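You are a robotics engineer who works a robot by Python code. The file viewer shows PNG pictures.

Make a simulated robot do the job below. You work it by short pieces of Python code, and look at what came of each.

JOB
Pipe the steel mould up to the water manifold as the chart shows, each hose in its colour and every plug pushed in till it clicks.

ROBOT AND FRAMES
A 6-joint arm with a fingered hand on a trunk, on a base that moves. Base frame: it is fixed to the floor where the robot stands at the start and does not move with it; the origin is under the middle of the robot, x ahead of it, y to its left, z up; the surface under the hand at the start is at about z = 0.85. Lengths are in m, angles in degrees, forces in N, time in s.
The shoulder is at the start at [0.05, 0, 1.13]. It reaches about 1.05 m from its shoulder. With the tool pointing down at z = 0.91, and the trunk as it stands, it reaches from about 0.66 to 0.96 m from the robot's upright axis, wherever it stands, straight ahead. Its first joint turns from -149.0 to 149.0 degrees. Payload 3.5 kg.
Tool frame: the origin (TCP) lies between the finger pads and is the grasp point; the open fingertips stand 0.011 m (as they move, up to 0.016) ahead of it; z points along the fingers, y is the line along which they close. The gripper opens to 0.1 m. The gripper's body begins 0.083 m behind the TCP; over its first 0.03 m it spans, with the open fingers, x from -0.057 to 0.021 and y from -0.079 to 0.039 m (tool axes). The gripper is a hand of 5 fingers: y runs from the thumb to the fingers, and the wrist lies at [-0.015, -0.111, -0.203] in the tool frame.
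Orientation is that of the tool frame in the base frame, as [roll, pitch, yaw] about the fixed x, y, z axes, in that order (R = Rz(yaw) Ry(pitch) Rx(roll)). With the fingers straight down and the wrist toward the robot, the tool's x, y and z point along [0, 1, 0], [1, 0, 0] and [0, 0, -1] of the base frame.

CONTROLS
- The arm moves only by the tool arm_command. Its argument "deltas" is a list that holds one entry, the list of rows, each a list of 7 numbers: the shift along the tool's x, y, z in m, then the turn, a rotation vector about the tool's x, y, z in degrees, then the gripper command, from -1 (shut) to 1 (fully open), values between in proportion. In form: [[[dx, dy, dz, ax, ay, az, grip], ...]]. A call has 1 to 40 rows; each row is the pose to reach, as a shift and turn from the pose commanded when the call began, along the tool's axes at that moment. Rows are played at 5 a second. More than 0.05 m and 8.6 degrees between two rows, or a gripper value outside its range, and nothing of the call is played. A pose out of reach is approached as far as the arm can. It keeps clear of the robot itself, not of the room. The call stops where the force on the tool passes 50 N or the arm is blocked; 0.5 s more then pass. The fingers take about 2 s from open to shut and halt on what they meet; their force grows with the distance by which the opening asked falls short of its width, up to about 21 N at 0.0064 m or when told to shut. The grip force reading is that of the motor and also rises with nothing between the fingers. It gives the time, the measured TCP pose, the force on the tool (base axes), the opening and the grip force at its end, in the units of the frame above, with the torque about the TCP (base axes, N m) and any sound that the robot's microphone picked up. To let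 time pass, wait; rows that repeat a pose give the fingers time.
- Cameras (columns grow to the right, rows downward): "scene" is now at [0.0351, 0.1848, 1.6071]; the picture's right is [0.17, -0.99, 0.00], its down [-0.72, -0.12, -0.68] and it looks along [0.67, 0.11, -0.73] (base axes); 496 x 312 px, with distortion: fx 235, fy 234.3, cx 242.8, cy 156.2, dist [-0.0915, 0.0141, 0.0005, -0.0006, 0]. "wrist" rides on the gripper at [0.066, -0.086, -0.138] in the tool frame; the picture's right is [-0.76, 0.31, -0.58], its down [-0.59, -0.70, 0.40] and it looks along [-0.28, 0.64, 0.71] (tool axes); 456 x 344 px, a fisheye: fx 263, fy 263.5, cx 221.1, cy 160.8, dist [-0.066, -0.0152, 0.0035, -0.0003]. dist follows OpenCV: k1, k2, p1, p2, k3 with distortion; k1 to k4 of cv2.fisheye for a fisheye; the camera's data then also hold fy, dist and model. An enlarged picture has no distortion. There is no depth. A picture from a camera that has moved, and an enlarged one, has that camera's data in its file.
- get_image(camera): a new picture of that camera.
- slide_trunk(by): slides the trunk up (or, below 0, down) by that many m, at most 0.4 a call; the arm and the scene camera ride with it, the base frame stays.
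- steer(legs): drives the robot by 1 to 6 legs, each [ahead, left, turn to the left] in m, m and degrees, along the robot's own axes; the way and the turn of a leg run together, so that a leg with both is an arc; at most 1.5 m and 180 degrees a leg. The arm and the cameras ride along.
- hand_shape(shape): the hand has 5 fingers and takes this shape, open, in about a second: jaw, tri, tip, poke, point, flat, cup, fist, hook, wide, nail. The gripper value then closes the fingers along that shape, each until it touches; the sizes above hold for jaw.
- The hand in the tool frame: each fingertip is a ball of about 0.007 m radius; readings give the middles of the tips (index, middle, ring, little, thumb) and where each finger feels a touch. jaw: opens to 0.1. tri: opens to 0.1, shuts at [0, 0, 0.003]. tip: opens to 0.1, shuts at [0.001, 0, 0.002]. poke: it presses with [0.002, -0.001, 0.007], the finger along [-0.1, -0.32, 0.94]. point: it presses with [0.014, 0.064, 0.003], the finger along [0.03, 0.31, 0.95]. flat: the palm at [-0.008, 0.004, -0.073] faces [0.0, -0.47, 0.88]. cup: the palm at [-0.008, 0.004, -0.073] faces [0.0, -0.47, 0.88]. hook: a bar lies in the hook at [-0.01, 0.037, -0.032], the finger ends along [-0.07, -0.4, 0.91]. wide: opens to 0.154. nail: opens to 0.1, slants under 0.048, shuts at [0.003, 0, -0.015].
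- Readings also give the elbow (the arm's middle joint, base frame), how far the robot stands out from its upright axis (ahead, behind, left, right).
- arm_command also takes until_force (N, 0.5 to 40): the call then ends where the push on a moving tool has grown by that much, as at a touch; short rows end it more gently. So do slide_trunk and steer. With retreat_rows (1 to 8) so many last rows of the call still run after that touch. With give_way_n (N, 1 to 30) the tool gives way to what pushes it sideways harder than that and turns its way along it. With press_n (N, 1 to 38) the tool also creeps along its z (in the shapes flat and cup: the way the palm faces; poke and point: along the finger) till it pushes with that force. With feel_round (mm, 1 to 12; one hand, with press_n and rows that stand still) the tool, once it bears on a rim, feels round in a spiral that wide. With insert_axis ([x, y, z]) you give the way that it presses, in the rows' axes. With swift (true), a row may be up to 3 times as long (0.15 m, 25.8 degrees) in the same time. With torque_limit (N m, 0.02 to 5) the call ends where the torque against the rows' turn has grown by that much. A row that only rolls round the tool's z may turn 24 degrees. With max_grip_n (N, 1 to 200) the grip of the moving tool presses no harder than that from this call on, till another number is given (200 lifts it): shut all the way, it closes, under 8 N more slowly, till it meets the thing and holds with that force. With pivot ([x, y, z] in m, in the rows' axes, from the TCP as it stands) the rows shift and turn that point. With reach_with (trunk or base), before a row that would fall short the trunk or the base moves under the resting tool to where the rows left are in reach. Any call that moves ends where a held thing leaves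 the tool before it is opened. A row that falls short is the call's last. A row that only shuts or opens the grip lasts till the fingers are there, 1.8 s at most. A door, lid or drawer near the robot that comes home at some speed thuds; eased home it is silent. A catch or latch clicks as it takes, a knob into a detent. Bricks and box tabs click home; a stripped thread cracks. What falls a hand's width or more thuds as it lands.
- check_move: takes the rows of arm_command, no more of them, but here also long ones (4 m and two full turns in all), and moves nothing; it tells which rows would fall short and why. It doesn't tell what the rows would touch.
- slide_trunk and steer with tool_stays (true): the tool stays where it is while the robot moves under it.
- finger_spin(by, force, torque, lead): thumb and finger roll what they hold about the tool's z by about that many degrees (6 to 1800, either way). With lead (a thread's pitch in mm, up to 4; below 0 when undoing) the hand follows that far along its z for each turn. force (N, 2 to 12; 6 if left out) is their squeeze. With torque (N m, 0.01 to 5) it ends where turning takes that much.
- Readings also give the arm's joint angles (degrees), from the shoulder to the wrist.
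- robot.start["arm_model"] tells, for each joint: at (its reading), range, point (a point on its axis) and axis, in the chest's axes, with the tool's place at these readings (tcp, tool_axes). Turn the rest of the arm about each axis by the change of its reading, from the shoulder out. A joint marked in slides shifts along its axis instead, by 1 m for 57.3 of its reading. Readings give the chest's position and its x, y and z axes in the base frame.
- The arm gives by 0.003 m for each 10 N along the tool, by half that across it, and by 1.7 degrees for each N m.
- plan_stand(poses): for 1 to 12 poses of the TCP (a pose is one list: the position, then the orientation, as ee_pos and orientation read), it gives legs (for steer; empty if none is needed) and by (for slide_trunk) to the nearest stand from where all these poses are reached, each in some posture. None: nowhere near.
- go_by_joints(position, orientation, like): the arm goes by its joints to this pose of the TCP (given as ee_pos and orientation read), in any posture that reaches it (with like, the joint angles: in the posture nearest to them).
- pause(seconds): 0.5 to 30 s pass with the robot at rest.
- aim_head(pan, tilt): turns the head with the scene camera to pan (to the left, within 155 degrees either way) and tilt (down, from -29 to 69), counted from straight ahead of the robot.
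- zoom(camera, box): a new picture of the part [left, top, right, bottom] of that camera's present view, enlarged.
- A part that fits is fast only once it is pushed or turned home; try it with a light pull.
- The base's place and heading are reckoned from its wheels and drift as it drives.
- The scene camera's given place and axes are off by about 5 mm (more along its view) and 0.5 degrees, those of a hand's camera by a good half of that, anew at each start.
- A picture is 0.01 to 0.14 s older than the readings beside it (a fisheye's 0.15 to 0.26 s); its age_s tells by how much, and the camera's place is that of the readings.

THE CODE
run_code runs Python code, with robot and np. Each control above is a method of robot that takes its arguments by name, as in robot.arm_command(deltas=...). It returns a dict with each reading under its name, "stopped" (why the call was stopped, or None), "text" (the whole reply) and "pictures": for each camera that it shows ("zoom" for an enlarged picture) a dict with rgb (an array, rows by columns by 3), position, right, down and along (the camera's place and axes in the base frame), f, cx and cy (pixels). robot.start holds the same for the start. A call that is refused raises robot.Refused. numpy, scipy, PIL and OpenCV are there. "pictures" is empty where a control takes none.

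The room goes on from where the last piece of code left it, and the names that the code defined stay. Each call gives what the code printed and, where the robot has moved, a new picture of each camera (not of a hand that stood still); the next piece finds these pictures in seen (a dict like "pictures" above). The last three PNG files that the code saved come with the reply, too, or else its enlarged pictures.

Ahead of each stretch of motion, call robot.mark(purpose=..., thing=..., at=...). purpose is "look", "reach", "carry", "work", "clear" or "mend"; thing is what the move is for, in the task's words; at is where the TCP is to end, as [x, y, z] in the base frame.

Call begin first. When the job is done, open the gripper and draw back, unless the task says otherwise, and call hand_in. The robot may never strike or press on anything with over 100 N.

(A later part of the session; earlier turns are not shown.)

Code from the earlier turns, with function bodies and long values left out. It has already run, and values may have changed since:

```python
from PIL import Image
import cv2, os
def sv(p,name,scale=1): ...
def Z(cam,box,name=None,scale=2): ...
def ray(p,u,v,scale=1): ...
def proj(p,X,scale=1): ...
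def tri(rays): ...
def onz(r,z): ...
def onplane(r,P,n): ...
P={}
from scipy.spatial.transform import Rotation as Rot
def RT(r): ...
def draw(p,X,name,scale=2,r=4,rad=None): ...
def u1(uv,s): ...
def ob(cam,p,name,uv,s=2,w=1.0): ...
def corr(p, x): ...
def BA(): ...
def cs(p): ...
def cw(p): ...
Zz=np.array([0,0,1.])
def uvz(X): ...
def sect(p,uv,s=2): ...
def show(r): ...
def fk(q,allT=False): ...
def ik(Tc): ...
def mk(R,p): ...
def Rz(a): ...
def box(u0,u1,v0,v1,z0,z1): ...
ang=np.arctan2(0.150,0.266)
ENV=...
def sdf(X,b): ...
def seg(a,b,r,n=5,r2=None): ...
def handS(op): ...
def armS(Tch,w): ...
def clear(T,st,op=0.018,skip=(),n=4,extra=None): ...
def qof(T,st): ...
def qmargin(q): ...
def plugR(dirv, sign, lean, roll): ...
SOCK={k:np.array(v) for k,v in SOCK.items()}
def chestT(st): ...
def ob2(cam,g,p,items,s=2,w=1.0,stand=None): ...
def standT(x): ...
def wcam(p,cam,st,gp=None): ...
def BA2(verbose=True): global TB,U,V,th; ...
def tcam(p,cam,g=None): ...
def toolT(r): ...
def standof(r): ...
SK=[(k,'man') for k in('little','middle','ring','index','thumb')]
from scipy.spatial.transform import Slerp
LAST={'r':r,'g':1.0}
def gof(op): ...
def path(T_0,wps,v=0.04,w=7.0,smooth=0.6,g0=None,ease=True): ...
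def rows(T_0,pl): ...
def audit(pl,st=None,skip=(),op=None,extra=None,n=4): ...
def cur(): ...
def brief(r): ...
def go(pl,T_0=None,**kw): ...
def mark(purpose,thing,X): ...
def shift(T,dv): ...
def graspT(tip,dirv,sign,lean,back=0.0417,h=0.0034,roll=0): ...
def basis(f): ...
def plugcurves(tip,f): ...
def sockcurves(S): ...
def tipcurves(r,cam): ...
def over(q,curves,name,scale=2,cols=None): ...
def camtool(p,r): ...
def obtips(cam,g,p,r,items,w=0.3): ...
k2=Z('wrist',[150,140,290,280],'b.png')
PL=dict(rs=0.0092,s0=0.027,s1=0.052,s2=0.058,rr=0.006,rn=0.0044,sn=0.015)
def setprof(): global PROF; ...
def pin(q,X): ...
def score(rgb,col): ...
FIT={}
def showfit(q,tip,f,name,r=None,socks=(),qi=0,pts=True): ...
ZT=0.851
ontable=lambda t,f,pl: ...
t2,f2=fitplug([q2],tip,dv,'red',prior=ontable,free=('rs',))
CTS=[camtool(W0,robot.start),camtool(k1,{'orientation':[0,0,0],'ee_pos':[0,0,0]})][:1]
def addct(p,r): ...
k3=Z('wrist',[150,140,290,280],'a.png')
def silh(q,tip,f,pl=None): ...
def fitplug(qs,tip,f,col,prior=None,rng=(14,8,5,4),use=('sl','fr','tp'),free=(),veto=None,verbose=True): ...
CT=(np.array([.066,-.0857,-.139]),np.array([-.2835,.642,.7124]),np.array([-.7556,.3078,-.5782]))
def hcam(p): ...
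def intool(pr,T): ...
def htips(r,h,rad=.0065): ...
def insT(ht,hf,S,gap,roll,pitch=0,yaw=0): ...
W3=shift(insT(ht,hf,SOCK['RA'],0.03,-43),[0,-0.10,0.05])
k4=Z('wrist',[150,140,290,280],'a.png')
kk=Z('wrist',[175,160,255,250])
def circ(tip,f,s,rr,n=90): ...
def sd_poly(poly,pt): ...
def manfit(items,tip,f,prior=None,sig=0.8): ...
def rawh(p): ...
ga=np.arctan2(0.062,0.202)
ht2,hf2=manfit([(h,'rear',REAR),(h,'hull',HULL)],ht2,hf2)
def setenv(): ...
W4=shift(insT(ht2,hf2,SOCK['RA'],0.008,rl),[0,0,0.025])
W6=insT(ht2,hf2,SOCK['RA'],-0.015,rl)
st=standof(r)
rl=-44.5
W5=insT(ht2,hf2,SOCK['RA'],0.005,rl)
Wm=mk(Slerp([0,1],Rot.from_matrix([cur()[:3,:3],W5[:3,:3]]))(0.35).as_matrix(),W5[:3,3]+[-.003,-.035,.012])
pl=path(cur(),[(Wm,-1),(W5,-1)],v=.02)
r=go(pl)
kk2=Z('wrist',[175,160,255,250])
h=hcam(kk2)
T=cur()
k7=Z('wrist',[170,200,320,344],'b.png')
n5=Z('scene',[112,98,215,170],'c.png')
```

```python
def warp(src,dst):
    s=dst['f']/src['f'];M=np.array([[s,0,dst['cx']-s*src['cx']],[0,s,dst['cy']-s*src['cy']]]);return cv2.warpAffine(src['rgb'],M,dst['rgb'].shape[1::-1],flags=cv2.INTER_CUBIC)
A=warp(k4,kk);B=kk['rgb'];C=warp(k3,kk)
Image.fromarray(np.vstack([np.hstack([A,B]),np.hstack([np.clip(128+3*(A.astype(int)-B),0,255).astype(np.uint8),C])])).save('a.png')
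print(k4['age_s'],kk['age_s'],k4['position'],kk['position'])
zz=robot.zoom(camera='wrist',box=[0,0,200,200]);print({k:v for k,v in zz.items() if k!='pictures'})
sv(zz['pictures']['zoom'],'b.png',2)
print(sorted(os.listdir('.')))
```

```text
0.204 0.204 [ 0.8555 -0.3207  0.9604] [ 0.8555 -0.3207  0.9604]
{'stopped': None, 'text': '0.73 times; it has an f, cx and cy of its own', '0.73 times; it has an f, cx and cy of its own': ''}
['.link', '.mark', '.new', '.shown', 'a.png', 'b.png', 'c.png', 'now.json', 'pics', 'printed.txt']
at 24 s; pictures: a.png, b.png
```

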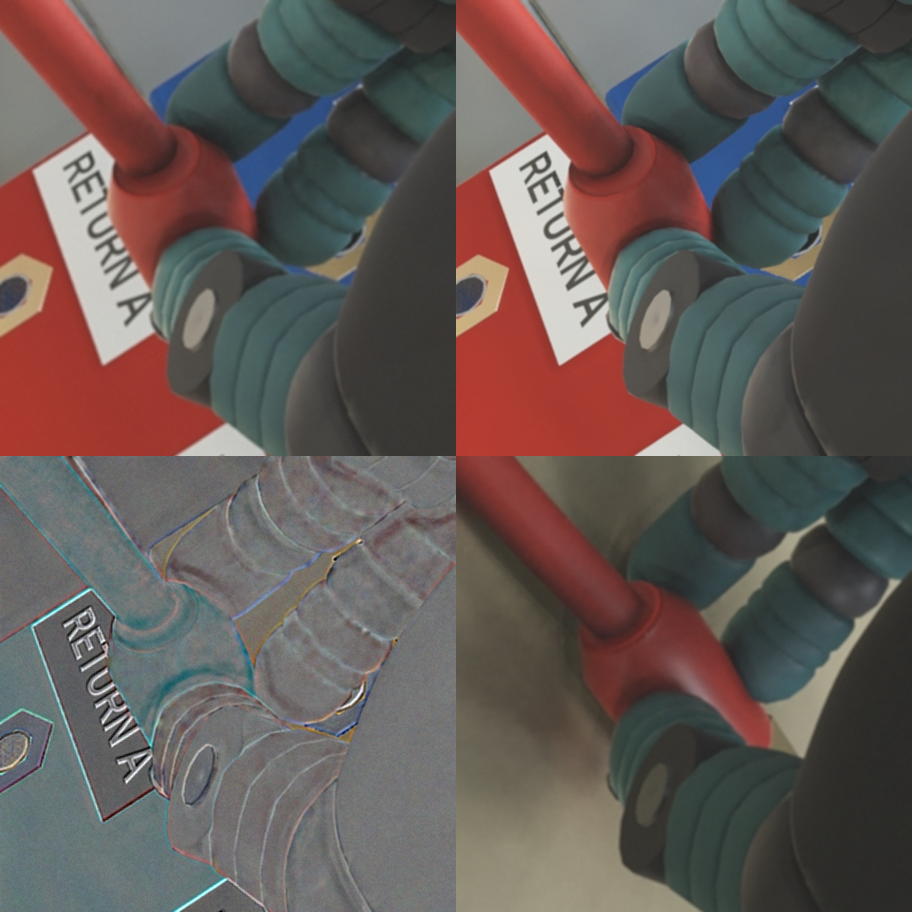

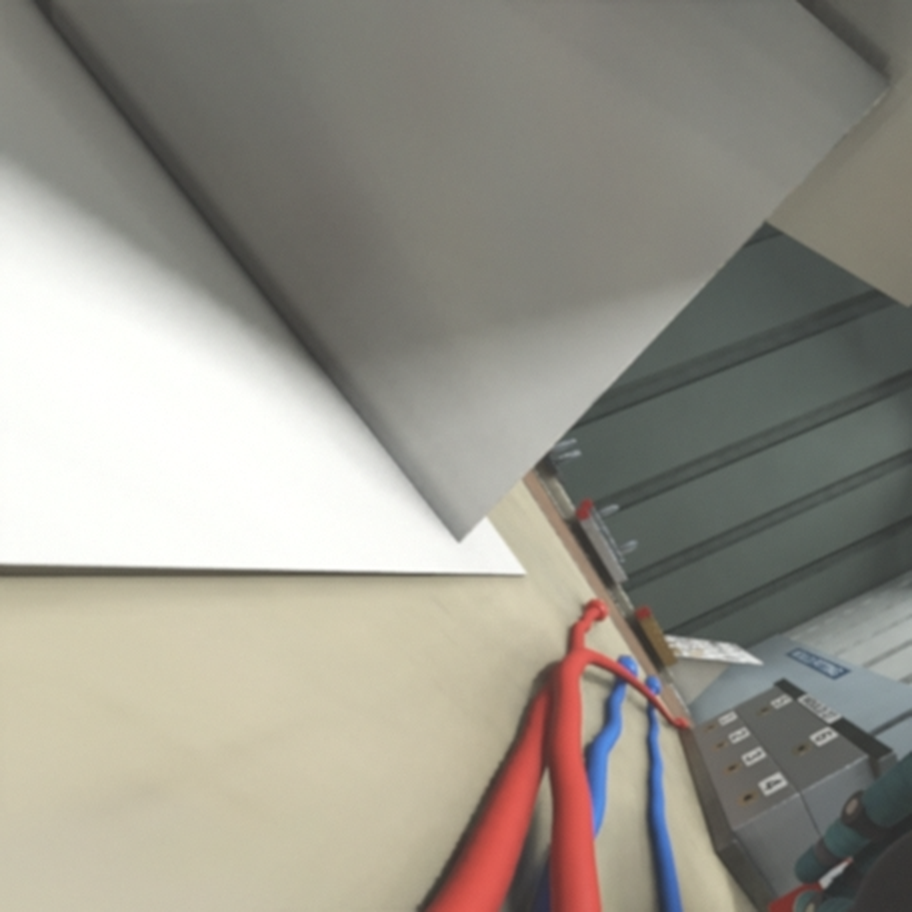

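```python
ob2('w',5,k7,{'RB':(581,686)})
ob2('s',5,n5,{'FA':(303,141),'FB':(545,156),'blueTL':(101,54),'chartTR':(545,269)})
names=BA2();setenv()
q=tcam(n5,'s',5)
R2t=onz(ray(q,914,438,2),0.861);R2r=onz(ray(q,788,447,2),0.861);print(R2t,R2r,np.linalg.norm(R2t-R2r),np.degrees(np.arctan2(*(R2t-R2r)[1::-1])))
for n in('R1tip','R1rear','B2tip','B2rear','blueRtip','blueRrear','Ktip','Krear'): print(n,uvz(P[n]))
R1t=uvz(P['R1tip']);R1r=uvz(P['R1rear']);R1t[2]=.861
FS=[(k,'table') for k in('index','middle','thumb')]
for sv_ in(-0.35,-0.42,-0.5,-0.56,-0.62):
  for su in(0.29,0.38):
    st=(su,sv_,-4.3,1.214);print(st)
    for nm,t_,r_ in(('R2',R2t,R2r),('R1',R1t,R1r)):
        G=graspT(t_,t_-r_,1,4,back=.041,h=0.001,roll=0);print('   ',nm,qof(G,st).round(0),clear(G,st,op=.036,n=2,skip=FS))
    for rl in(75,85):
        T=mk(plugR([1,0,0],1,4,rl),SOCK['RB']-[.046,0,0]);T2=shift(T,[.02,0,0]);print('    RB',rl,qof(T,st).round(0),clear(T,st,n=2),clear(T2,st,n=2))
```

```text
cost 32.3 373 scene [-0.5285 -0.3374 -0.2019] [-0.0005 -0.0015  0.0207] wrist [-0.0327 -0.3541 -0.2749] [-0.0011  0.0022  0.0063] stand [ 0.0025 -0.0122  0.0043] th 4.311507342465289
big []
[ 0.9652 -0.481   0.861 ] [ 0.954  -0.4256  0.861 ] 0.05659897170387872 -78.62485914479403
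R1tip [ 0.8546 -0.6584  0.8598]
R1rear [ 0.853  -0.602   0.8613]
B2tip [ 0.948  -0.5889  0.8574]
B2rear [ 0.9449 -0.5323  0.8604]
blueRtip [ 0.8981 -0.7288  0.86  ]
blueRrear [ 0.8963 -0.6719  0.8611]
Ktip [ 1.1771 -0.56    0.8579]
Krear [ 1.1782 -0.5031  0.8607]
(0.29, -0.35, -4.3, 1.214)
    R2 [  -1.   78.    0.   15.  -13. -113.  166.] [(-0.0067, 'boom', 'chart'), (-0.0055, 'wrist', 'plate')]
    R1 [  16.   77.    0.   12.  -17. -110.  158.] [(0.034, 'boom', 'chart'), (0.036, 'ring', 'table')]
    RB 75 [  3.  75.   0.   9.  39. -80.  77.] [(-0.0066, 'boom', 'chart'), (0.0082, 'middle', 'table')] [(-0.0062, 'boom', 'chart'), (0.006, 'cam', 'plate')]
    RB 85 [  5.  73.   0.   9.  48. -82.  73.] [(-0.0065, 'boom', 'chart'), (0.0003, 'middle', 'table')] [(-0.0067, 'boom', 'chart'), (0.0003, 'middle', 'table')]
(0.38, -0.35, -4.3, 1.214)
    R2 [  -1.   77.    0.   10.  -13. -112.  166.] [(-0.0067, 'boom', 'chart'), (-0.0055, 'wrist', 'plate')]
    R1 [  19.   75.    0.    7.  -19. -108.  156.] [(0.0115, 'boom', 'chart'), (0.036, 'ring', 'table')]
    RB 75 [  4.  73.   0.   4.  39. -79.  75.] [(-0.007, 'boom', 'chart'), (0.0082, 'middle', 'table')] [(-0.007, 'boom', 'chart'), (0.006, 'cam', 'plate')]
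    RB 85 [  7.  70.   0.   4.  48. -82.  70.] [(-0.0062, 'boom', 'chart'), (0.0003, 'middle', 'table')] [(-0.0063, 'boom', 'chart'), (0.0003, 'middle', 'table')]
(0.29, -0.42, -4.3, 1.214)
    R2 [  -7.   78.    0.   15.   -9. -114.  172.] [(-0.0066, 'boom', 'chart'), (-0.0055, 'wrist', 'plate')]
    R1 [  10.   77.    0.   10.  -14. -111.  164.] [(0.036, 'ring', 'table'), (0.0425, 'little', 'table')]
    RB 75 [ -3.  75.   0.   8.  39. -76.  82.] [(-0.0055, 'boom', 'chart'), (0.0082, 'middle', 'table')] [(-0.0049, 'boom', 'chart'), (0.006, 'cam', 'plate')]
    RB 85 [ -1.  73.   0.   9.  50. -78.  77.] [(-0.0063, 'boom', 'chart'), (0.0003, 'middle', 'table')] [(-0.0054, 'boom', 'chart'), (0.0003, 'middle', 'table')]
(0.38, -0.42, -4.3, 1.214)
    R2 [  -7.   77.    0.   10.   -9. -113.  172.] [(-0.0066, 'boom', 'chart'), (-0.0055, 'wrist', 'plate')]
    R1 [  12.   75.    0.    6.  -15. -109.  162.] [(0.036, 'ring', 'table'), (0.0392, 'boom', 'chart')]
    RB 75 [ -3.  73.   0.   3.  40. -74.  81.] [(-0.0054, 'boom', 'chart'), (0.0082, 'middle', 'table')] [(-0.0053, 'boom', 'chart'), (0.006, 'cam', 'plate')]
    RB 85 [ -1.  70.   0.   4.  50. -76.  74.] [(-0.0069, 'boom', 'chart'), (0.0003, 'middle', 'table')] [(-0.0066, 'boom', 'chart'), (0.0003, 'middle', 'table')]
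(0.29, -0.5, -4.3, 1.214)
    R2 [ -13.   78.    0.   15.   -5. -115.  178.] [(-0.0063, 'boom', 'chart'), (-0.0055, 'wrist', 'plate')]
    R1 [   3.   77.    0.   10.   -9. -113.  172.] [(0.036, 'ring', 'table'), (0.0425, 'little', 'table')]
    RB 75 [-11.  75.   0.   9.  40. -71.  88.] [(-0.0054, 'boom', 'chart'), (0.0082, 'middle', 'table')] [(-0.0059, 'boom', 'chart'), (0.006, 'cam', 'plate')]
    RB 85 [ -9.  73.   0.   9.  51. -72.  82.] [(0.0003, 'middle', 'table'), (0.0011, 'boom', 'chart')] [(0.0003, 'middle', 'table'), (0.0022, 'boom', 'chart')]
(0.38, -0.5, -4.3, 1.214)
    R2 [ -15.   77.    0.   10.   -4. -114.  180.] [(-0.0055, 'wrist', 'plate'), (-0.0054, 'boom', 'chart')]
    R1 [   4.   74.    0.    5.  -10. -110.  171.] [(0.036, 'ring', 'table'), (0.0425, 'little', 'table')]
    RB 75 [-12.  73.   0.   4.  40. -69.  88.] [(-0.0064, 'boom', 'chart'), (0.0082, 'middle', 'table')] [(-0.0069, 'boom', 'chart'), (0.006, 'cam', 'plate')]
    RB 85 [ -9.  70.   0.   4.  51. -70.  80.] [(-0.0011, 'boom', 'chart'), (0.0003, 'middle', 'table')] [(-0.0007, 'boom', 'chart'), (0.0003, 'middle', 'table')]
(0.29, -0.56, -4.3, 1.214)
    R2 [ -18.   78.    0.   16.   -2. -116. -177.] [(-0.006, 'boom', 'chart'), (-0.0055, 'wrist', 'plate')]
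    R1 [  -2.   76.    0.    9.   -6. -113.  177.] [(0.036, 'ring', 'table'), (0.0425, 'little', 'table')]
    RB 75 [-17.  76.   0.   9.  39. -68.  93.] [(-0.0023, 'boom', 'chart'), (0.0082, 'middle', 'table')] [(0.0012, 'boom', 'chart'), (0.006, 'cam', 'plate')]
    RB 85 [-14.  73.   0.   9.  51. -68.  86.] [(0.0003, 'middle', 'table'), (0.0024, 'index', 'table')] [(0.0003, 'middle', 'table'), (0.0024, 'index', 'table')]
(0.38, -0.56, -4.3, 1.214)
    R2 [ -20.   77.    0.   11.   -1. -114. -175.] [(-0.0055, 'wrist', 'plate'), (-0.0016, 'boom', 'chart')]
    R1 [  -2.   74.    0.    4.   -6. -111.  177.] [(0.036, 'ring', 'table'), (0.0425, 'little', 'table')]
    RB 75 [-19.  73.   0.   4.  40. -65.  93.] [(0.005, 'boom', 'chart'), (0.0082, 'middle', 'table')] [(0.006, 'cam', 'plate'), (0.0079, 'boom', 'chart')]
    RB 85 [-16.  70.   0.   5.  52. -65.  84.] [(0.0003, 'middle', 'table'), (0.0024, 'index', 'table')] [(0.0003, 'middle', 'table'), (0.0024, 'index', 'table')]
(0.29, -0.62, -4.3, 1.214)
    R2 [ -22.   79.    0.   17.    1. -116. -172.] [(-0.0055, 'wrist', 'plate'), (0.0039, 'fore', 'plate')]
    R1 [  -8.   76.    0.    9.   -2. -114. -177.] [(0.036, 'ring', 'table'), (0.0425, 'little', 'table')]
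    RB 75 [-22.  76.   0.  10.  39. -65.  98.] [(0.0082, 'middle', 'table'), (0.0105, 'index', 'table')] [(0.006, 'cam', 'plate'), (0.0082, 'middle', 'table')]
    RB 85 [-20.  73.   0.  10.  51. -64.  89.] [(0.0003, 'middle', 'table'), (0.0024, 'index', 'table')] [(0.0003, 'middle', 'table'), (0.0024, 'index', 'table')]
(0.38, -0.62, -4.3, 1.214)
    R2 [ -25.   77.    0.   12.    2. -114. -169.] [(-0.0055, 'wrist', 'plate'), (0.0039, 'fore', 'plate')]
    R1 [  -9.   74.    0.    4.   -2. -111. -176.] [(0.036, 'ring', 'table'), (0.0425, 'little', 'table')]
    RB 75 [-25.  74.   0.   5.  39. -62.  98.] [(0.0082, 'middle', 'table'), (0.0105, 'index', 'table')] [(0.006, 'cam', 'plate'), (0.0082, 'middle', 'table')]
    RB 85 [-22.  71.   0.   5.  52. -61.  89.] [(0.0003, 'middle', 'table'), (0.0024, 'index', 'table')] [(0.0003, 'middle', 'table'), (0.0024, 'index', 'table')]
at 24 s; pictures: none, as the robot has not moved
```

```python
LAST['g']=-1.0
G=graspT(R1t,R1t-R1r,-1,20,back=0.043,h=0.004,roll=-6);print(G[:3,3])
T=cur()
Wa=shift(W3,[0.0,-0.02,0.0])
Wb=mk(Slerp([0,1],Rot.from_matrix([Wa[:3,:3],G[:3,:3]]))(0.5).as_matrix(),[0.93,-0.50,0.95])
pl=path(T,[(Wa,gof(0.01),0.03),(Wb,gof(0.025)),(shift(G,[0,0,0.035]),gof(0.034),0.035)])
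audit(pl,n=6)
print(robot.check_move(deltas=[rows(T,pl)])['text'])
```

```text
[ 0.8534 -0.6154  0.865 ]
19 rows; clear [(0.0078, 0, ('cam', 'prop1')), (0.0274, 0, ('cam', 'foot')), (0.0305, 0, ('cam', 'table')), (0.0333, 0, ('little', 'man')), (0.0334, 0, ('boom', 'chart')), (0.0372, 18, ('thumb', 'table'))]
 qmin [ -44.   84.    0.   -0.  -40.  -71. -119.] qmax [-36.  97.   0.  12.  94. -24.  34.] maxstep [ 2.  1.  0.  2. 16.  6. 17.]
would fall short: row 14, 15, 16, 17, 18, 19 (row 14: joint 3 at its end (1 is at the shoulder); short by 0.022 m and 6.0 degrees; the last pose is in reach with the trunk moved by -0.05 m; with reach_with the robot looks for a place from which the rows are in reach)
fingertips at the last pose, as now bent (base frame): [[0.902, -0.532, 0.895], [0.898, -0.55, 0.899], [0.874, -0.551, 0.944], [0.873, -0.557, 0.955], [0.889, -0.542, 0.896]]
at 24 s; pictures: scene, wrist
```

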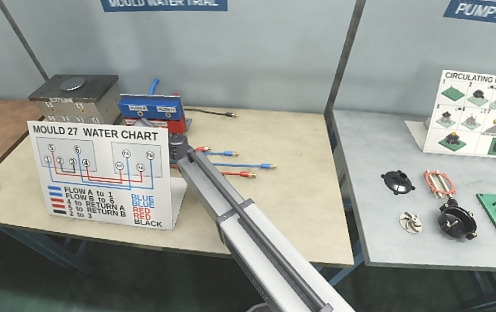

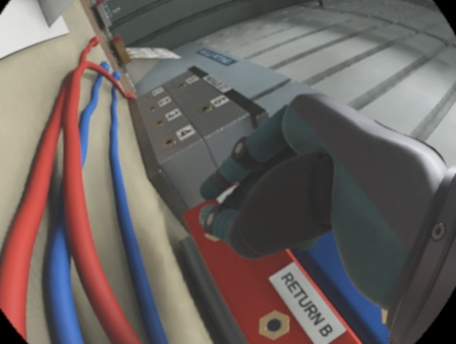

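```python
Wa=shift(W3,[0.006,-0.02,0.0])
Wb=mk(Slerp([0,1],Rot.from_matrix([Wa[:3,:3],G[:3,:3]]))(0.5).as_matrix(),[0.935,-0.48,0.99])
pl=path(T,[(Wa,gof(0.01),0.03),(Wb,gof(0.025)),(shift(G,[0,0,0.13]),gof(0.034),0.035)])
audit(pl,n=6)
cm=robot.check_move(deltas=[rows(T,pl)])['text'];print(cm)
if 'every row is in reach' in cm:
    mark('mend','red hose, right plug',G[:3,3])
    r=go(pl)
    r=robot.slide_trunk(by=-0.095);LAST['r']=r;brief(r)
    k1=Z('wrist',[130,130,290,290]);addct(k1,r);q=tcam(k1,'w')
    t1,f1=fitplug([q],R1t,(R1t-R1r)*[1,1,0],'red',prior=ontable,rng=(25,12,6,4));print(t1,f1)
    showfit(q,t1,f1,'a.png',r)
    n6=Z('scene',[110,75,250,165],'b.png')
```

```text
19 rows; clear [(0.0082, 0, ('cam', 'prop1')), (0.0275, 0, ('cam', 'foot')), (0.0303, 8, ('cam', 'chart')), (0.0305, 0, ('cam', 'table')), (0.0328, 0, ('little', 'man')), (0.0337, 0, ('boom', 'chart'))]
 qmin [ -44.   84.    0.    1.  -39.  -80. -119.] qmax [-37. 107.   0.  12.  94. -24.  27.] maxstep [ 2.  2.  0.  1. 16.  7. 18.]
every row is in reach
fingertips at the last pose, as now bent (base frame): [[0.902, -0.532, 0.99], [0.899, -0.55, 0.994], [0.874, -0.551, 1.039], [0.873, -0.557, 1.05], [0.889, -0.542, 0.991]]
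tcp [ 0.8512 -0.617   0.9956] F [0.3 0.2 0.2] {'stopped': None, 'clock': 28.6, 'torque': [-0.01, 0.04, -0.01], 'opening': 0.0323, 'gripper_force': 0.0, "joints allow a turn about the tool's z of": [70.0, -70.0]} q [-41.3, 107.3, 0.0, 0.9, -38.5, -80.0, 26.7] chestz 1.0323
  tips [[0.0085, 0.024, 0.0042], [-0.0091, 0.0242, 0.0045], [-0.0018, -0.0252, 0.0025]]
tcp [ 0.8526 -0.6164  0.9002] F [-0.5 -1.1  0. ] {'stopped': None, 'clock': 30.4, 'torque': [0.0, 0.01, 0.01], 'opening': 0.0323, 'gripper_force': 0.1} q [-41.3, 107.2, 0.0, 0.9, -38.5, -79.9, 26.6] chestz 0.9378
  tips [[0.0085, 0.024, 0.0042], [-0.0091, 0.0242, 0.0045], [-0.0018, -0.0252, 0.0025]]
edges 66 rms 0.54 prior [-7.1 -3. ] {}
[ 0.856  -0.6586  0.8568] [ 0.0314 -0.9985 -0.0447]
at 30 s; pictures: scene, wrist, a.png, b.png
```

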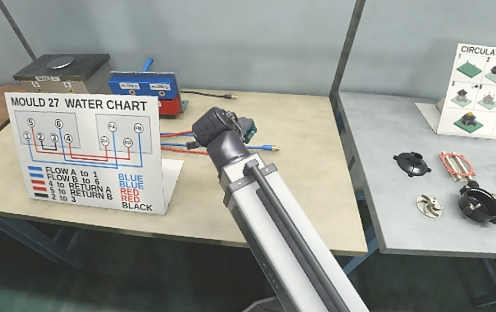

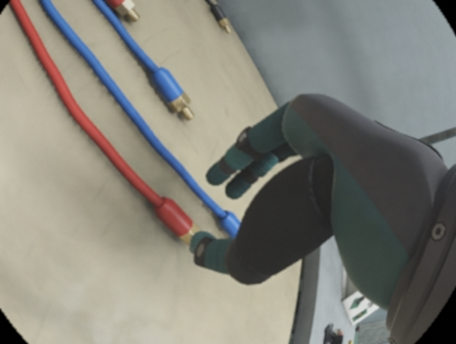

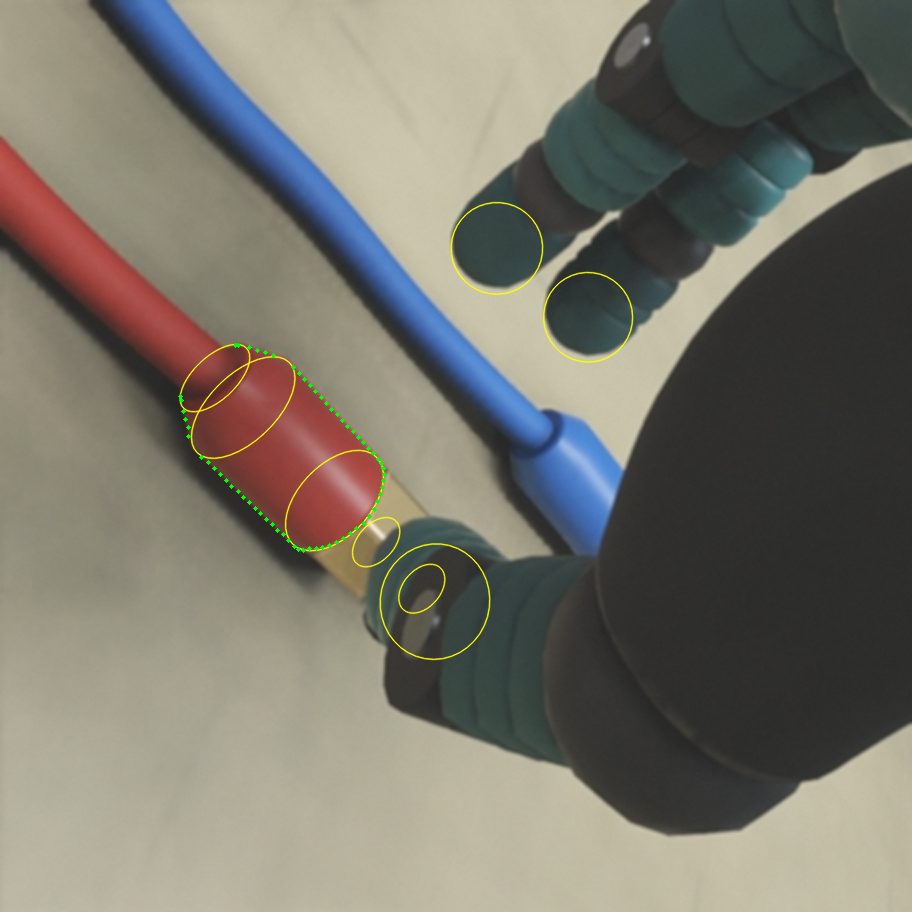

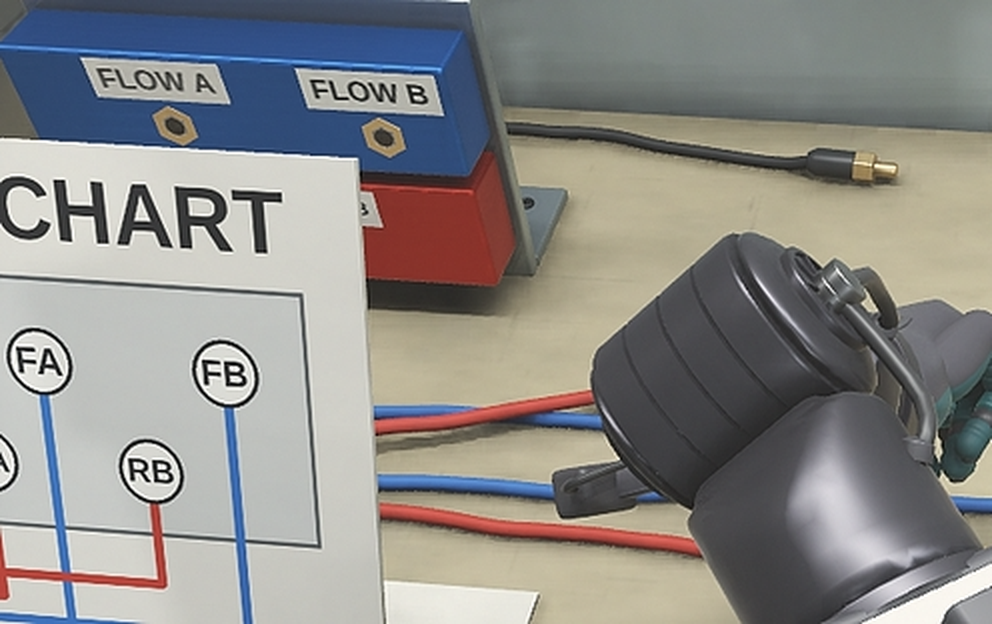

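```python
ontable=lambda t,f,pl: np.array([((t-f*.035)[2]-ZT-pl['rs']-.0002)/.0003,f[2]/.015])
for qq,tt,ff in((q,t1,f1),(tcam(k2,'w'),t2+[0,-.003,0],f2)):
    a_,b_=fitplug([qq],tt,ff,'red',prior=ontable,free=('rs','s1','s2','rr'),rng=(20,10,5,4));print(a_,b_)
    if qq is q: t1,f1,pl1=a_,b_,FIT['pl']
print(np.round([c_[0] for c_ in CTS],4));print(np.mean([c_[0] for c_ in CTS],0),np.mean([c_[1] for c_ in CTS],0),np.mean([c_[2] for c_ in CTS],0))
```

```text
edges 66 rms 0.56 prior [-0.  -0.9] {'rs': 0.00877, 's1': 0.05047, 's2': 0.05657, 'rr': 0.00579}
[ 0.8541 -0.6572  0.8595] [ 0.0086 -0.9999 -0.0129]
edges 66 rms 0.86 prior [-0.  -0.9] {'rs': 0.0088, 's1': 0.05047, 's2': 0.05699, 'rr': 0.0059}
[ 1.0503 -0.733   0.8595] [ 0.1018 -0.9947 -0.014 ]
[[ 0.0657 -0.0853 -0.1387]
 [ 0.0658 -0.086  -0.1392]
 [ 0.0674 -0.085  -0.1393]
 [ 0.065  -0.0868 -0.138 ]
 [ 0.0656 -0.0862 -0.1375]
 [ 0.0655 -0.0852 -0.1396]]
[ 0.0658 -0.0857 -0.1387] [-0.2831  0.6415  0.713 ] [-0.7565  0.3076 -0.5772]
at 30 s; pictures: none, as the robot has not moved
```

```python
PL.update(rs=0.0088,s1=0.0505,s2=0.0568,rr=0.0058);setprof()
CT=tuple(np.mean([c_[i] for c_ in CTS],0) for i in range(3))
G=graspT(t1,f1,-1,21,back=0.0415,h=0.0,roll=-6);G=shift(G,-G[:3,1]*0.0015)
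def lowtip(T,r): return [round(float((T[:3,:3]@r['fingertips'][i]+T[2,3]*Zz)[2]-0.007-ZT),4) for i in(0,1,4)]
G[2,3]-=min(lowtip(G,r));print(G[:3,3],lowtip(G,r))
g=LAST['g']
mark('reach','red hose, right plug',G[:3,3])
pl=path(cur(),[(shift(G,[0,0,0.004]),g,0.015)]);audit(pl)
r=go(pl);T=LAST['cmd']
r=go([(shift(T,[0,0,-0.0017*i]),g) for i in range(1,5)],T_0=T,until_force=1.5);print(lowtip(cur(),r))
k2=Z('wrist',[175,160,255,250]);h=hcam(k2);T=cur();Ti=np.linalg.inv(T)
ht,hf=fitplug([h],Ti[:3,:3]@t1+Ti[:3,3],Ti[:3,:3]@f1,'red',prior=intool(ontable,T),rng=(25,12,6,4));print(ht,hf,ht-hf*.0415)
over(h,plugcurves(ht,hf)+htips(r,h),'a.png')
```

```text
[ 0.8522 -0.6157  0.8625] [0.0, 0.006, 0.0001]
5 rows; clear [(0.0037, 4, ('thumb', 'table')), (0.0073, 4, ('index', 'table')), (0.011, 4, ('middle', 'table')), (0.0479, 4, ('ring', 'table'))]
 qmin [-42. 103.   0.   1. -41. -80.  27.] qmax [-42. 107.   0.   1. -39. -78.  31.] maxstep [0. 1. 0. 0. 1. 1. 1.]
tcp [ 0.8512 -0.6146  0.866 ] F [-1.3  0.8 -0.6] {'stopped': None, 'clock': 31.6, 'torque': [0.02, -0.01, 0.01], 'opening': 0.0323, 'gripper_force': 0.2, "joints allow a turn about the tool's z of": [70.0, -80.0]} q [-42.0, 103.0, 0.0, 0.6, -40.5, -78.1, 30.6] chestz 0.9378
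  tips [[0.0085, 0.024, 0.0042], [-0.0091, 0.0242, 0.0045], [-0.0018, -0.0252, 0.0025]]
tcp [ 0.8517 -0.6153  0.8653] F [0.2 0.2 0.8] {'stopped': "stopped in row 3: the force on the tool changed by as much as was asked; the commanded pose now lies on the row's line, as far along as the tool got", 'clock': 32.7, 'torque': [0.01, 0.01, -0.02], 'opening': 0.033, 'gripper_force': 0.1, 'touch': [None, None, None, None, [0.0034, -0.0272, 0.0123]], "joints allow a turn about the tool's z of": [70.0, -80.0], 'stopped in row 3': "the force on the tool changed by as much as was asked; the commanded pose now lies on the row's line, as far along as the tool got"} q [-41.9, 102.9, 0.0, 0.6, -40.4, -77.9, 30.7] chestz 0.9378
  tips [[0.0085, 0.024, 0.0042], [-0.0091, 0.0242, 0.0045], [0.0006, -0.0248, 0.0027]]
[0.0029, 0.0089, 0.002]
edges 66 rms 1.05 prior [ 1.8 -1.5] {}
[-0.0372 -0.      0.0201] [-0.9258  0.0082  0.3778] [ 0.0012 -0.0004  0.0045]
at 33 s; pictures: scene, wrist, a.png
```

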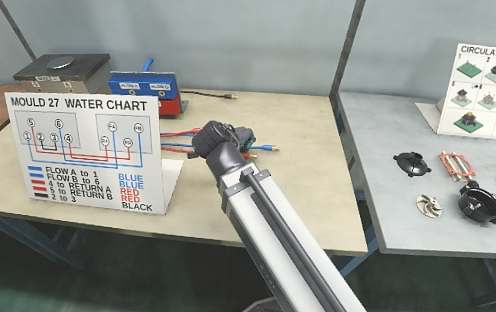

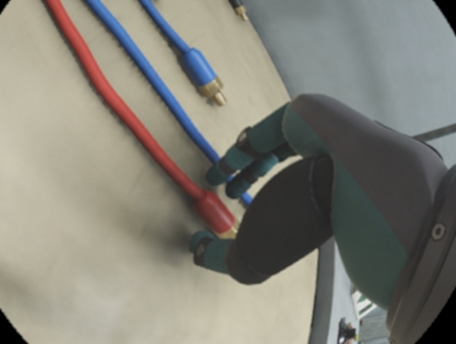

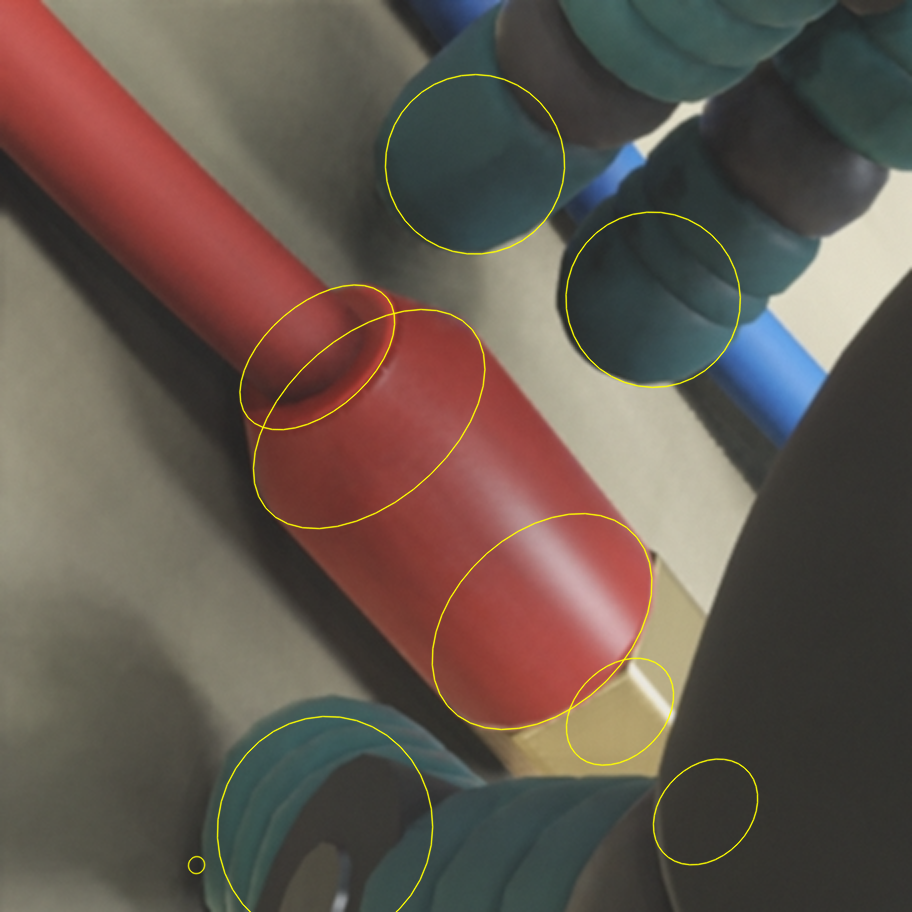

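```python
T=cur()
Rn=plugR([f1[0],f1[1],0],-1,21,-3.2)
G2=mk(Rn,T[:3,3]+[-0.0005,0,-0.0021])
Gm=mk(Slerp([0,1],Rot.from_matrix([T[:3,:3],Rn]))(0.7).as_matrix(),T[:3,3]+[0,0,-0.001])
r=go([(Gm,gof(0.029)),(G2,gof(0.025)),(G2,-1.0)],T_0=T,max_grip_n=12);print(lowtip(cur(),r))
k3=Z('wrist',[175,160,255,250]);h=hcam(k3);T=cur()
VETO=[(295,520),(350,460),(450,445),(540,500),(600,565),(800,565),(800,900),(295,900)]
ht,hf=fitplug([h],ht,hf,'red',prior=intool(ontable,T),rng=(25,12,6,4),veto=VETO);print(ht,hf,ht-hf*.0415)
showfit(h,ht,hf,'a.png')
```

```text
tcp [ 0.8521 -0.6153  0.8635] F [0.3 0.2 1.3] {'stopped': None, 'clock': 33.9, 'torque': [-0.01, -0.04, 0.01], 'opening': 0.0203, 'gripper_force': 12.1, 'touch': [[0.0091, 0.0102, 0.0038], [-0.0088, 0.0099, 0.0035], None, None, [0.0015, -0.0081, 0.0021]], "joints allow a turn about the tool's z of": [70.0, -80.0]} q [-41.3, 103.2, 0.0, 1.0, -38.3, -79.9, 28.7] chestz 0.9378
  tips [[0.0079, 0.0143, 0.0031], [-0.0092, 0.0138, 0.0027], [0.0003, -0.0136, 0.001]]
[0.0006, 0.007, 0.0037]
edges 32 rms 1.35 prior [ 3.4 -1.5] {}
[-0.0374  0.0007  0.0179] [-0.9252  0.0163  0.3791] [0.001  0.0001 0.0022]
at 34 s; pictures: scene, wrist, a.png
```

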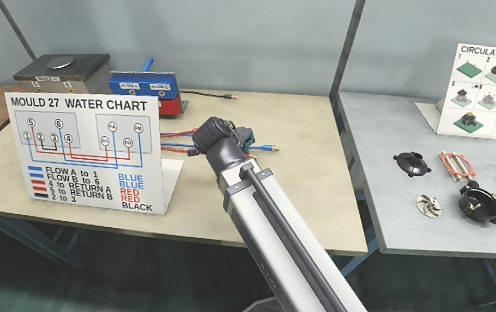

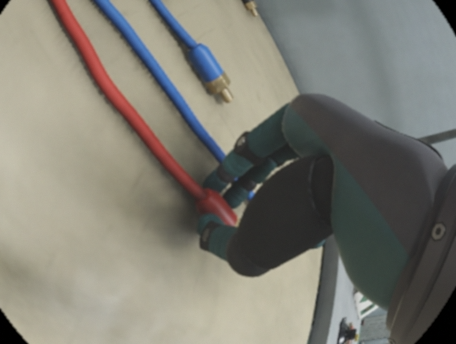

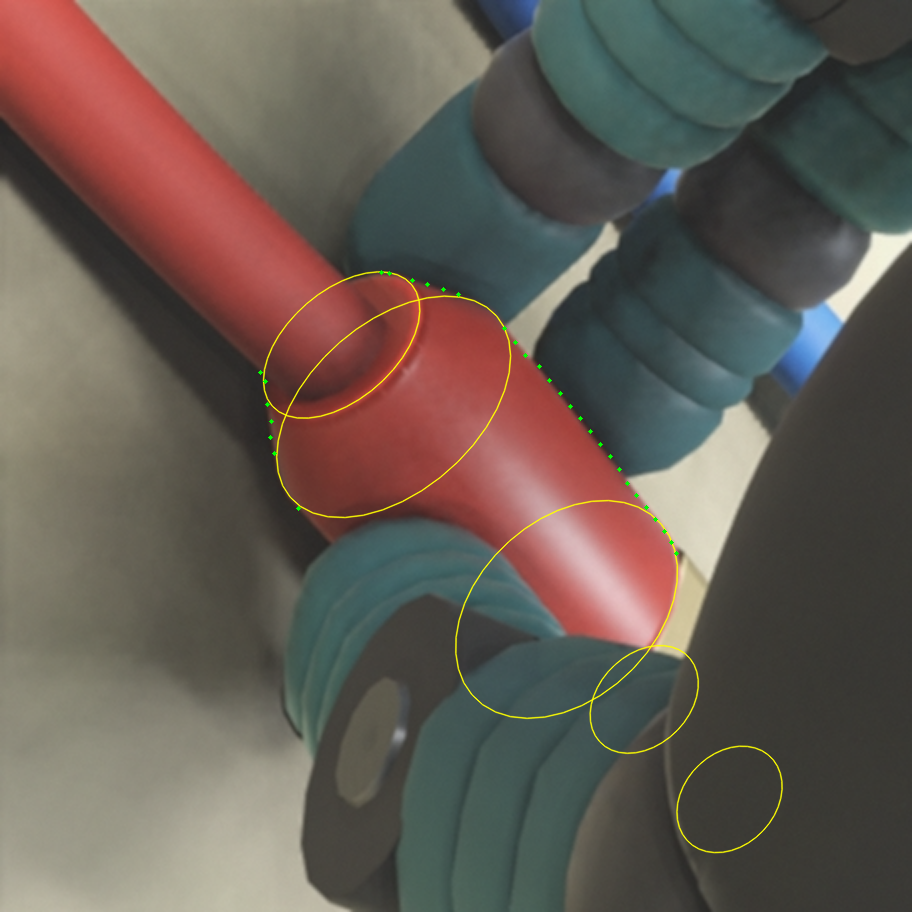

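```python
VETO=[(300,535),(350,505),(450,505),(530,565),(570,625),(800,625),(800,900),(280,900)]
T=cur()
W3=shift(insT(ht,hf,SOCK['RA'],0.02,-43),[0,-0.06,0.035])
SL=Slerp([0,1],Rot.from_matrix([T[:3,:3],W3[:3,:3]]))
W1=shift(T,[0.008,0.008,0.035]);W1b=mk(SL(0.15).as_matrix(),[0.885,-0.565,0.91])
pl=path(T,[(W1,-1,0.025),(W1b,-1,0.03)]);audit(pl[1:],n=5)
mark('carry','red hose plug to RETURN A',insT(ht,hf,SOCK['RA'],-0.015,-43)[:3,3])
r=go(pl)
k4=Z('wrist',[175,160,255,250]);h=hcam(k4)
ht4,hf4=fitplug([h],ht,hf,'red',rng=(12,6,4),veto=VETO);print(ht4,hf4,ht4-hf4*.0415)
ht3,hf3=fitplug([hcam(k3)],ht,hf,'red',rng=(12,6,4),veto=VETO);print(ht3,hf3,ht3-hf3*.0415)
over(h,plugcurves(ht3,hf3),'a.png')
```

```text
5 rows; clear [(0.023, 0, ('thumb', 'table')), (0.0235, 0, ('index', 'table')), (0.0271, 0, ('middle', 'table')), (0.0319, 4, ('cam', 'chart')), (0.0622, 1, ('wrist', 'chart'))]
 qmin [-42. 105.   0.   2. -38. -82.  20.] qmax [-41. 107.   0.   2. -32. -71.  28.] maxstep [0. 1. 0. 0. 2. 5. 3.]
tcp [ 0.8855 -0.5642  0.9104] F [-0.3  0.   0.4] {'stopped': None, 'clock': 35.6, 'torque': [-0.01, 0.01, -0.02], 'opening': 0.0148, 'gripper_force': 11.8, 'touch': [[0.0077, 0.0088, 0.0025], [-0.0081, 0.0081, 0.0033], None, None, [0.0004, -0.009, 0.0029]], "joints allow a turn about the tool's z of": [80.0, -70.0]} q [-41.2, 107.0, 0.0, 2.3, -32.0, -70.9, 20.3] chestz 0.9378
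  tips [[0.0086, 0.0131, 0.0032], [-0.0093, 0.013, 0.0012], [0.0, -0.014, 0.002]]
edges 36 rms 1.03 prior [] {}
[-0.0389  0.0014  0.0192] [-0.936   0.0471  0.3487] [-0.     -0.0006  0.0047]
edges 37 rms 1.44 prior [] {}
[-0.0363  0.0005  0.0175] [-0.9136  0.0334  0.4053] [ 0.0016 -0.0009  0.0007]
at 36 s; pictures: scene, wrist, a.png
```

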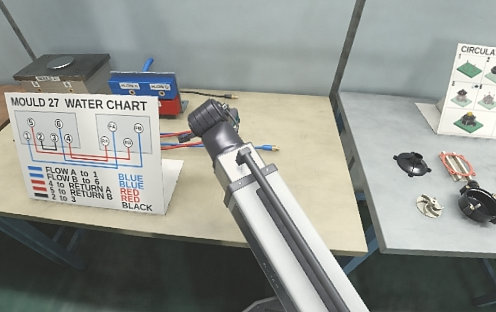

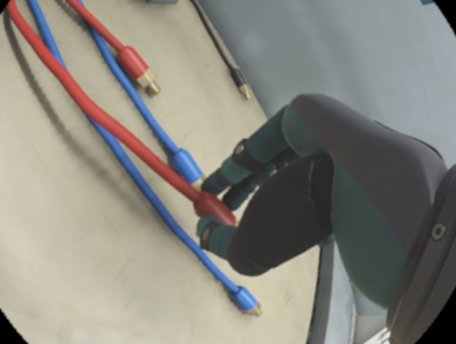

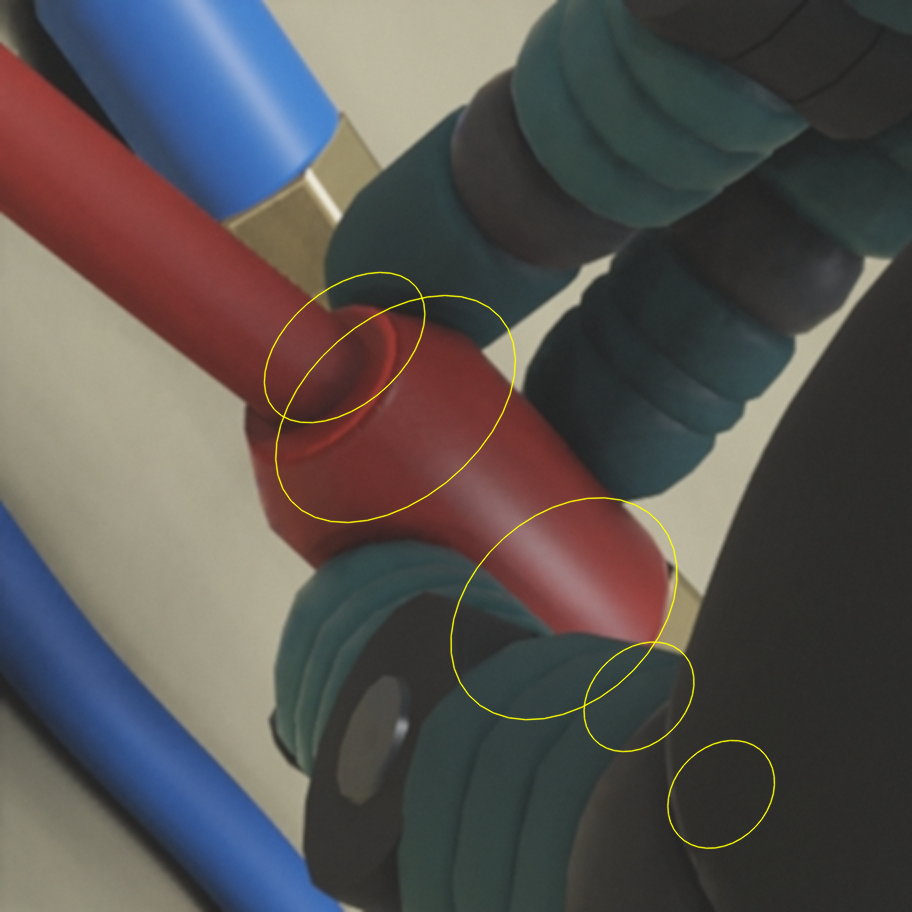

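```python
r=robot.pause(seconds=1.5);LAST['r']=r;brief(r)
k5=Z('wrist',[175,160,255,250]);h=hcam(k5)
ht5,hf5=fitplug([h],ht4,hf4,'red',rng=(12,6,4),veto=VETO);print(ht5,hf5,ht5-hf5*.0415)
A=k4['rgb'];B=k5['rgb']
Image.fromarray(np.vstack([np.hstack([A,B]),np.hstack([np.clip(128+3*(A.astype(int)-B),0,255).astype(np.uint8),k3['rgb']])])).save('a.png')
```

```text
tcp [ 0.8853 -0.5646  0.9094] F [-0.2 -0.7 -1. ] {'stopped': None, 'clock': 37.2, 'mean force': [0.08, -0.2, -0.38], 'torque': [-0.03, 0.02, -0.02], 'opening': 0.0144, 'gripper_force': 12.1, 'touch': [[0.008, 0.0093, 0.0029], [-0.0084, 0.0085, 0.0039], None, None, [0.0005, -0.0088, 0.003]]} q [-41.1, 107.0, 0.0, 2.3, -31.9, -70.8, 20.3] chestz 0.9378
  tips [[0.0083, 0.0129, 0.0036], [-0.0093, 0.013, 0.0012], [0.001, -0.0142, 0.0014]]
edges 36 rms 0.95 prior [] {}
[-0.0389  0.0016  0.0194] [-0.937   0.0467  0.3461] [ 0.     -0.0003  0.0051]
at 37 s; pictures: scene, wrist, a.png
```

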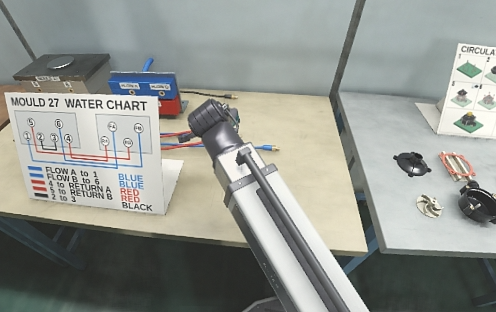

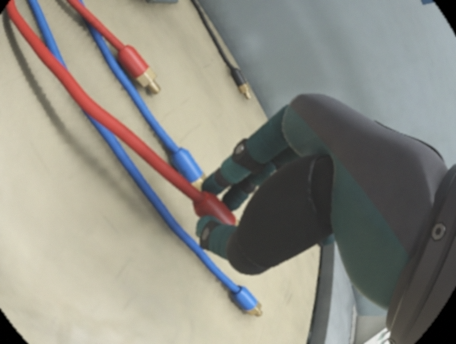

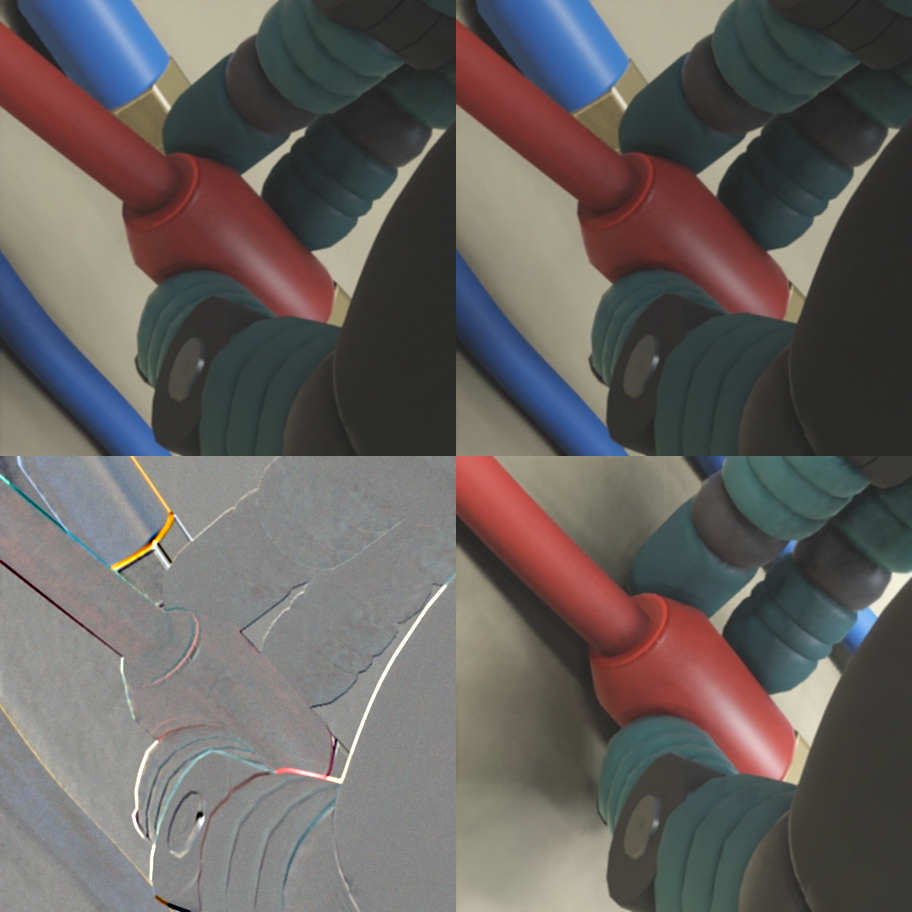

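```python
ht,hf=ht5,hf5
T=cur();rl=-42
W4=shift(insT(ht,hf,SOCK['RA'],0.012,rl),[0,-0.005,0.026])
SL=Slerp([0,1],Rot.from_matrix([T[:3,:3],W4[:3,:3]]))
W2=mk(SL(0.4).as_matrix(),[0.945,-0.44,0.945]);W3=mk(SL(0.9).as_matrix(),[0.962,-0.27,0.94])
pl=path(T,[(W2,-1),(W3,-1),(W4,-1,0.03)]);audit(pl,n=6)
for gap in(0.005,-0.015): TT=insT(ht,hf,SOCK['RA'],gap,rl);print(clear(TT,standof(r),n=6),qof(TT,standof(r)).round(0))
print(robot.check_move(deltas=[rows(T,pl)])['text'])
for TT,g in pl[::2]: print(TT[:3,3],TT[:3,:3]@hf,TT[:3,:3]@ht+TT[:3,3],qof(TT,standof(r)).round(0))
```

```text
16 rows; clear [(0.0149, 3, ('cam', 'chart')), (0.0205, 15, ('little', 'man')), (0.0319, 15, ('ring', 'man')), (0.0322, 12, ('cam', 'prop1')), (0.0339, 15, ('boom', 'chart')), (0.0361, 15, ('palm', 'man'))]
 qmin [-44.  95.   0.   2. -31. -69. -81.] qmax [-40. 107.   0.  14.  66. -34.  20.] maxstep [ 1.  1.  0.  1. 12.  5. 13.]
[(0.0135, 'little', 'man'), (0.0249, 'ring', 'man'), (0.0284, 'palm', 'man'), (0.029, 'thumb', 'table'), (0.0316, 'middle', 'man'), (0.0403, 'cam', 'prop1')] [-44.  93.   0.  15.  69. -35. -85.]
[(-0.0065, 'little', 'man'), (0.0049, 'ring', 'man'), (0.0084, 'palm', 'man'), (0.0116, 'middle', 'man'), (0.0219, 'thumb', 'man'), (0.0241, 'fore', 'man')] [-43.  93.   0.  16.  70. -35. -85.]
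every row is in reach
fingertips at the last pose, as now bent (base frame): [[0.965, -0.08, 0.93], [0.982, -0.085, 0.936], [0.978, -0.148, 0.958], [0.984, -0.153, 0.967], [0.972, -0.103, 0.915]]
[ 0.8884 -0.558   0.9113] [ 0.2958 -0.9536 -0.0568] [ 0.9015 -0.5988  0.904 ] [-41. 107.   0.   2. -31. -69.  20.]
[ 0.9105 -0.512   0.9244] [ 0.4692 -0.8778 -0.0965] [ 0.9312 -0.5492  0.9155] [-41. 107.   0.   3. -24. -60.  12.]
[ 0.9353 -0.4594  0.9391] [ 0.6486 -0.7514 -0.1213] [ 0.9639 -0.4906  0.9293] [-40. 106.   0.   5. -13. -50.   1.]
[ 0.9486 -0.4038  0.9439] [ 0.7985 -0.5892 -0.123 ] [ 0.9837 -0.4276  0.9341] [-40. 104.   0.   6.   3. -41. -14.]
[ 0.9544 -0.3465  0.9422] [ 0.9108 -0.4003 -0.1015] [ 0.9942 -0.3616  0.9336] [-40. 101.   0.   7.  24. -35. -36.]
[ 0.96   -0.2891  0.9404] [ 0.9785 -0.1979 -0.0587] [ 1.0026 -0.2951  0.9338] [-40.  98.   0.  10.  48. -35. -61.]
[ 0.9632 -0.2319  0.9341] [ 0.9969 -0.075  -0.0241] [ 1.0064 -0.2324  0.9292] [-42.  96.   0.  12.  60. -35. -74.]
[ 0.9647 -0.1821  0.9264] [ 1.     -0.0093 -0.0031] [ 1.008  -0.1796  0.9224] [-44.  95.   0.  14.  66. -35. -80.]
at 37 s; pictures: scene, wrist
```

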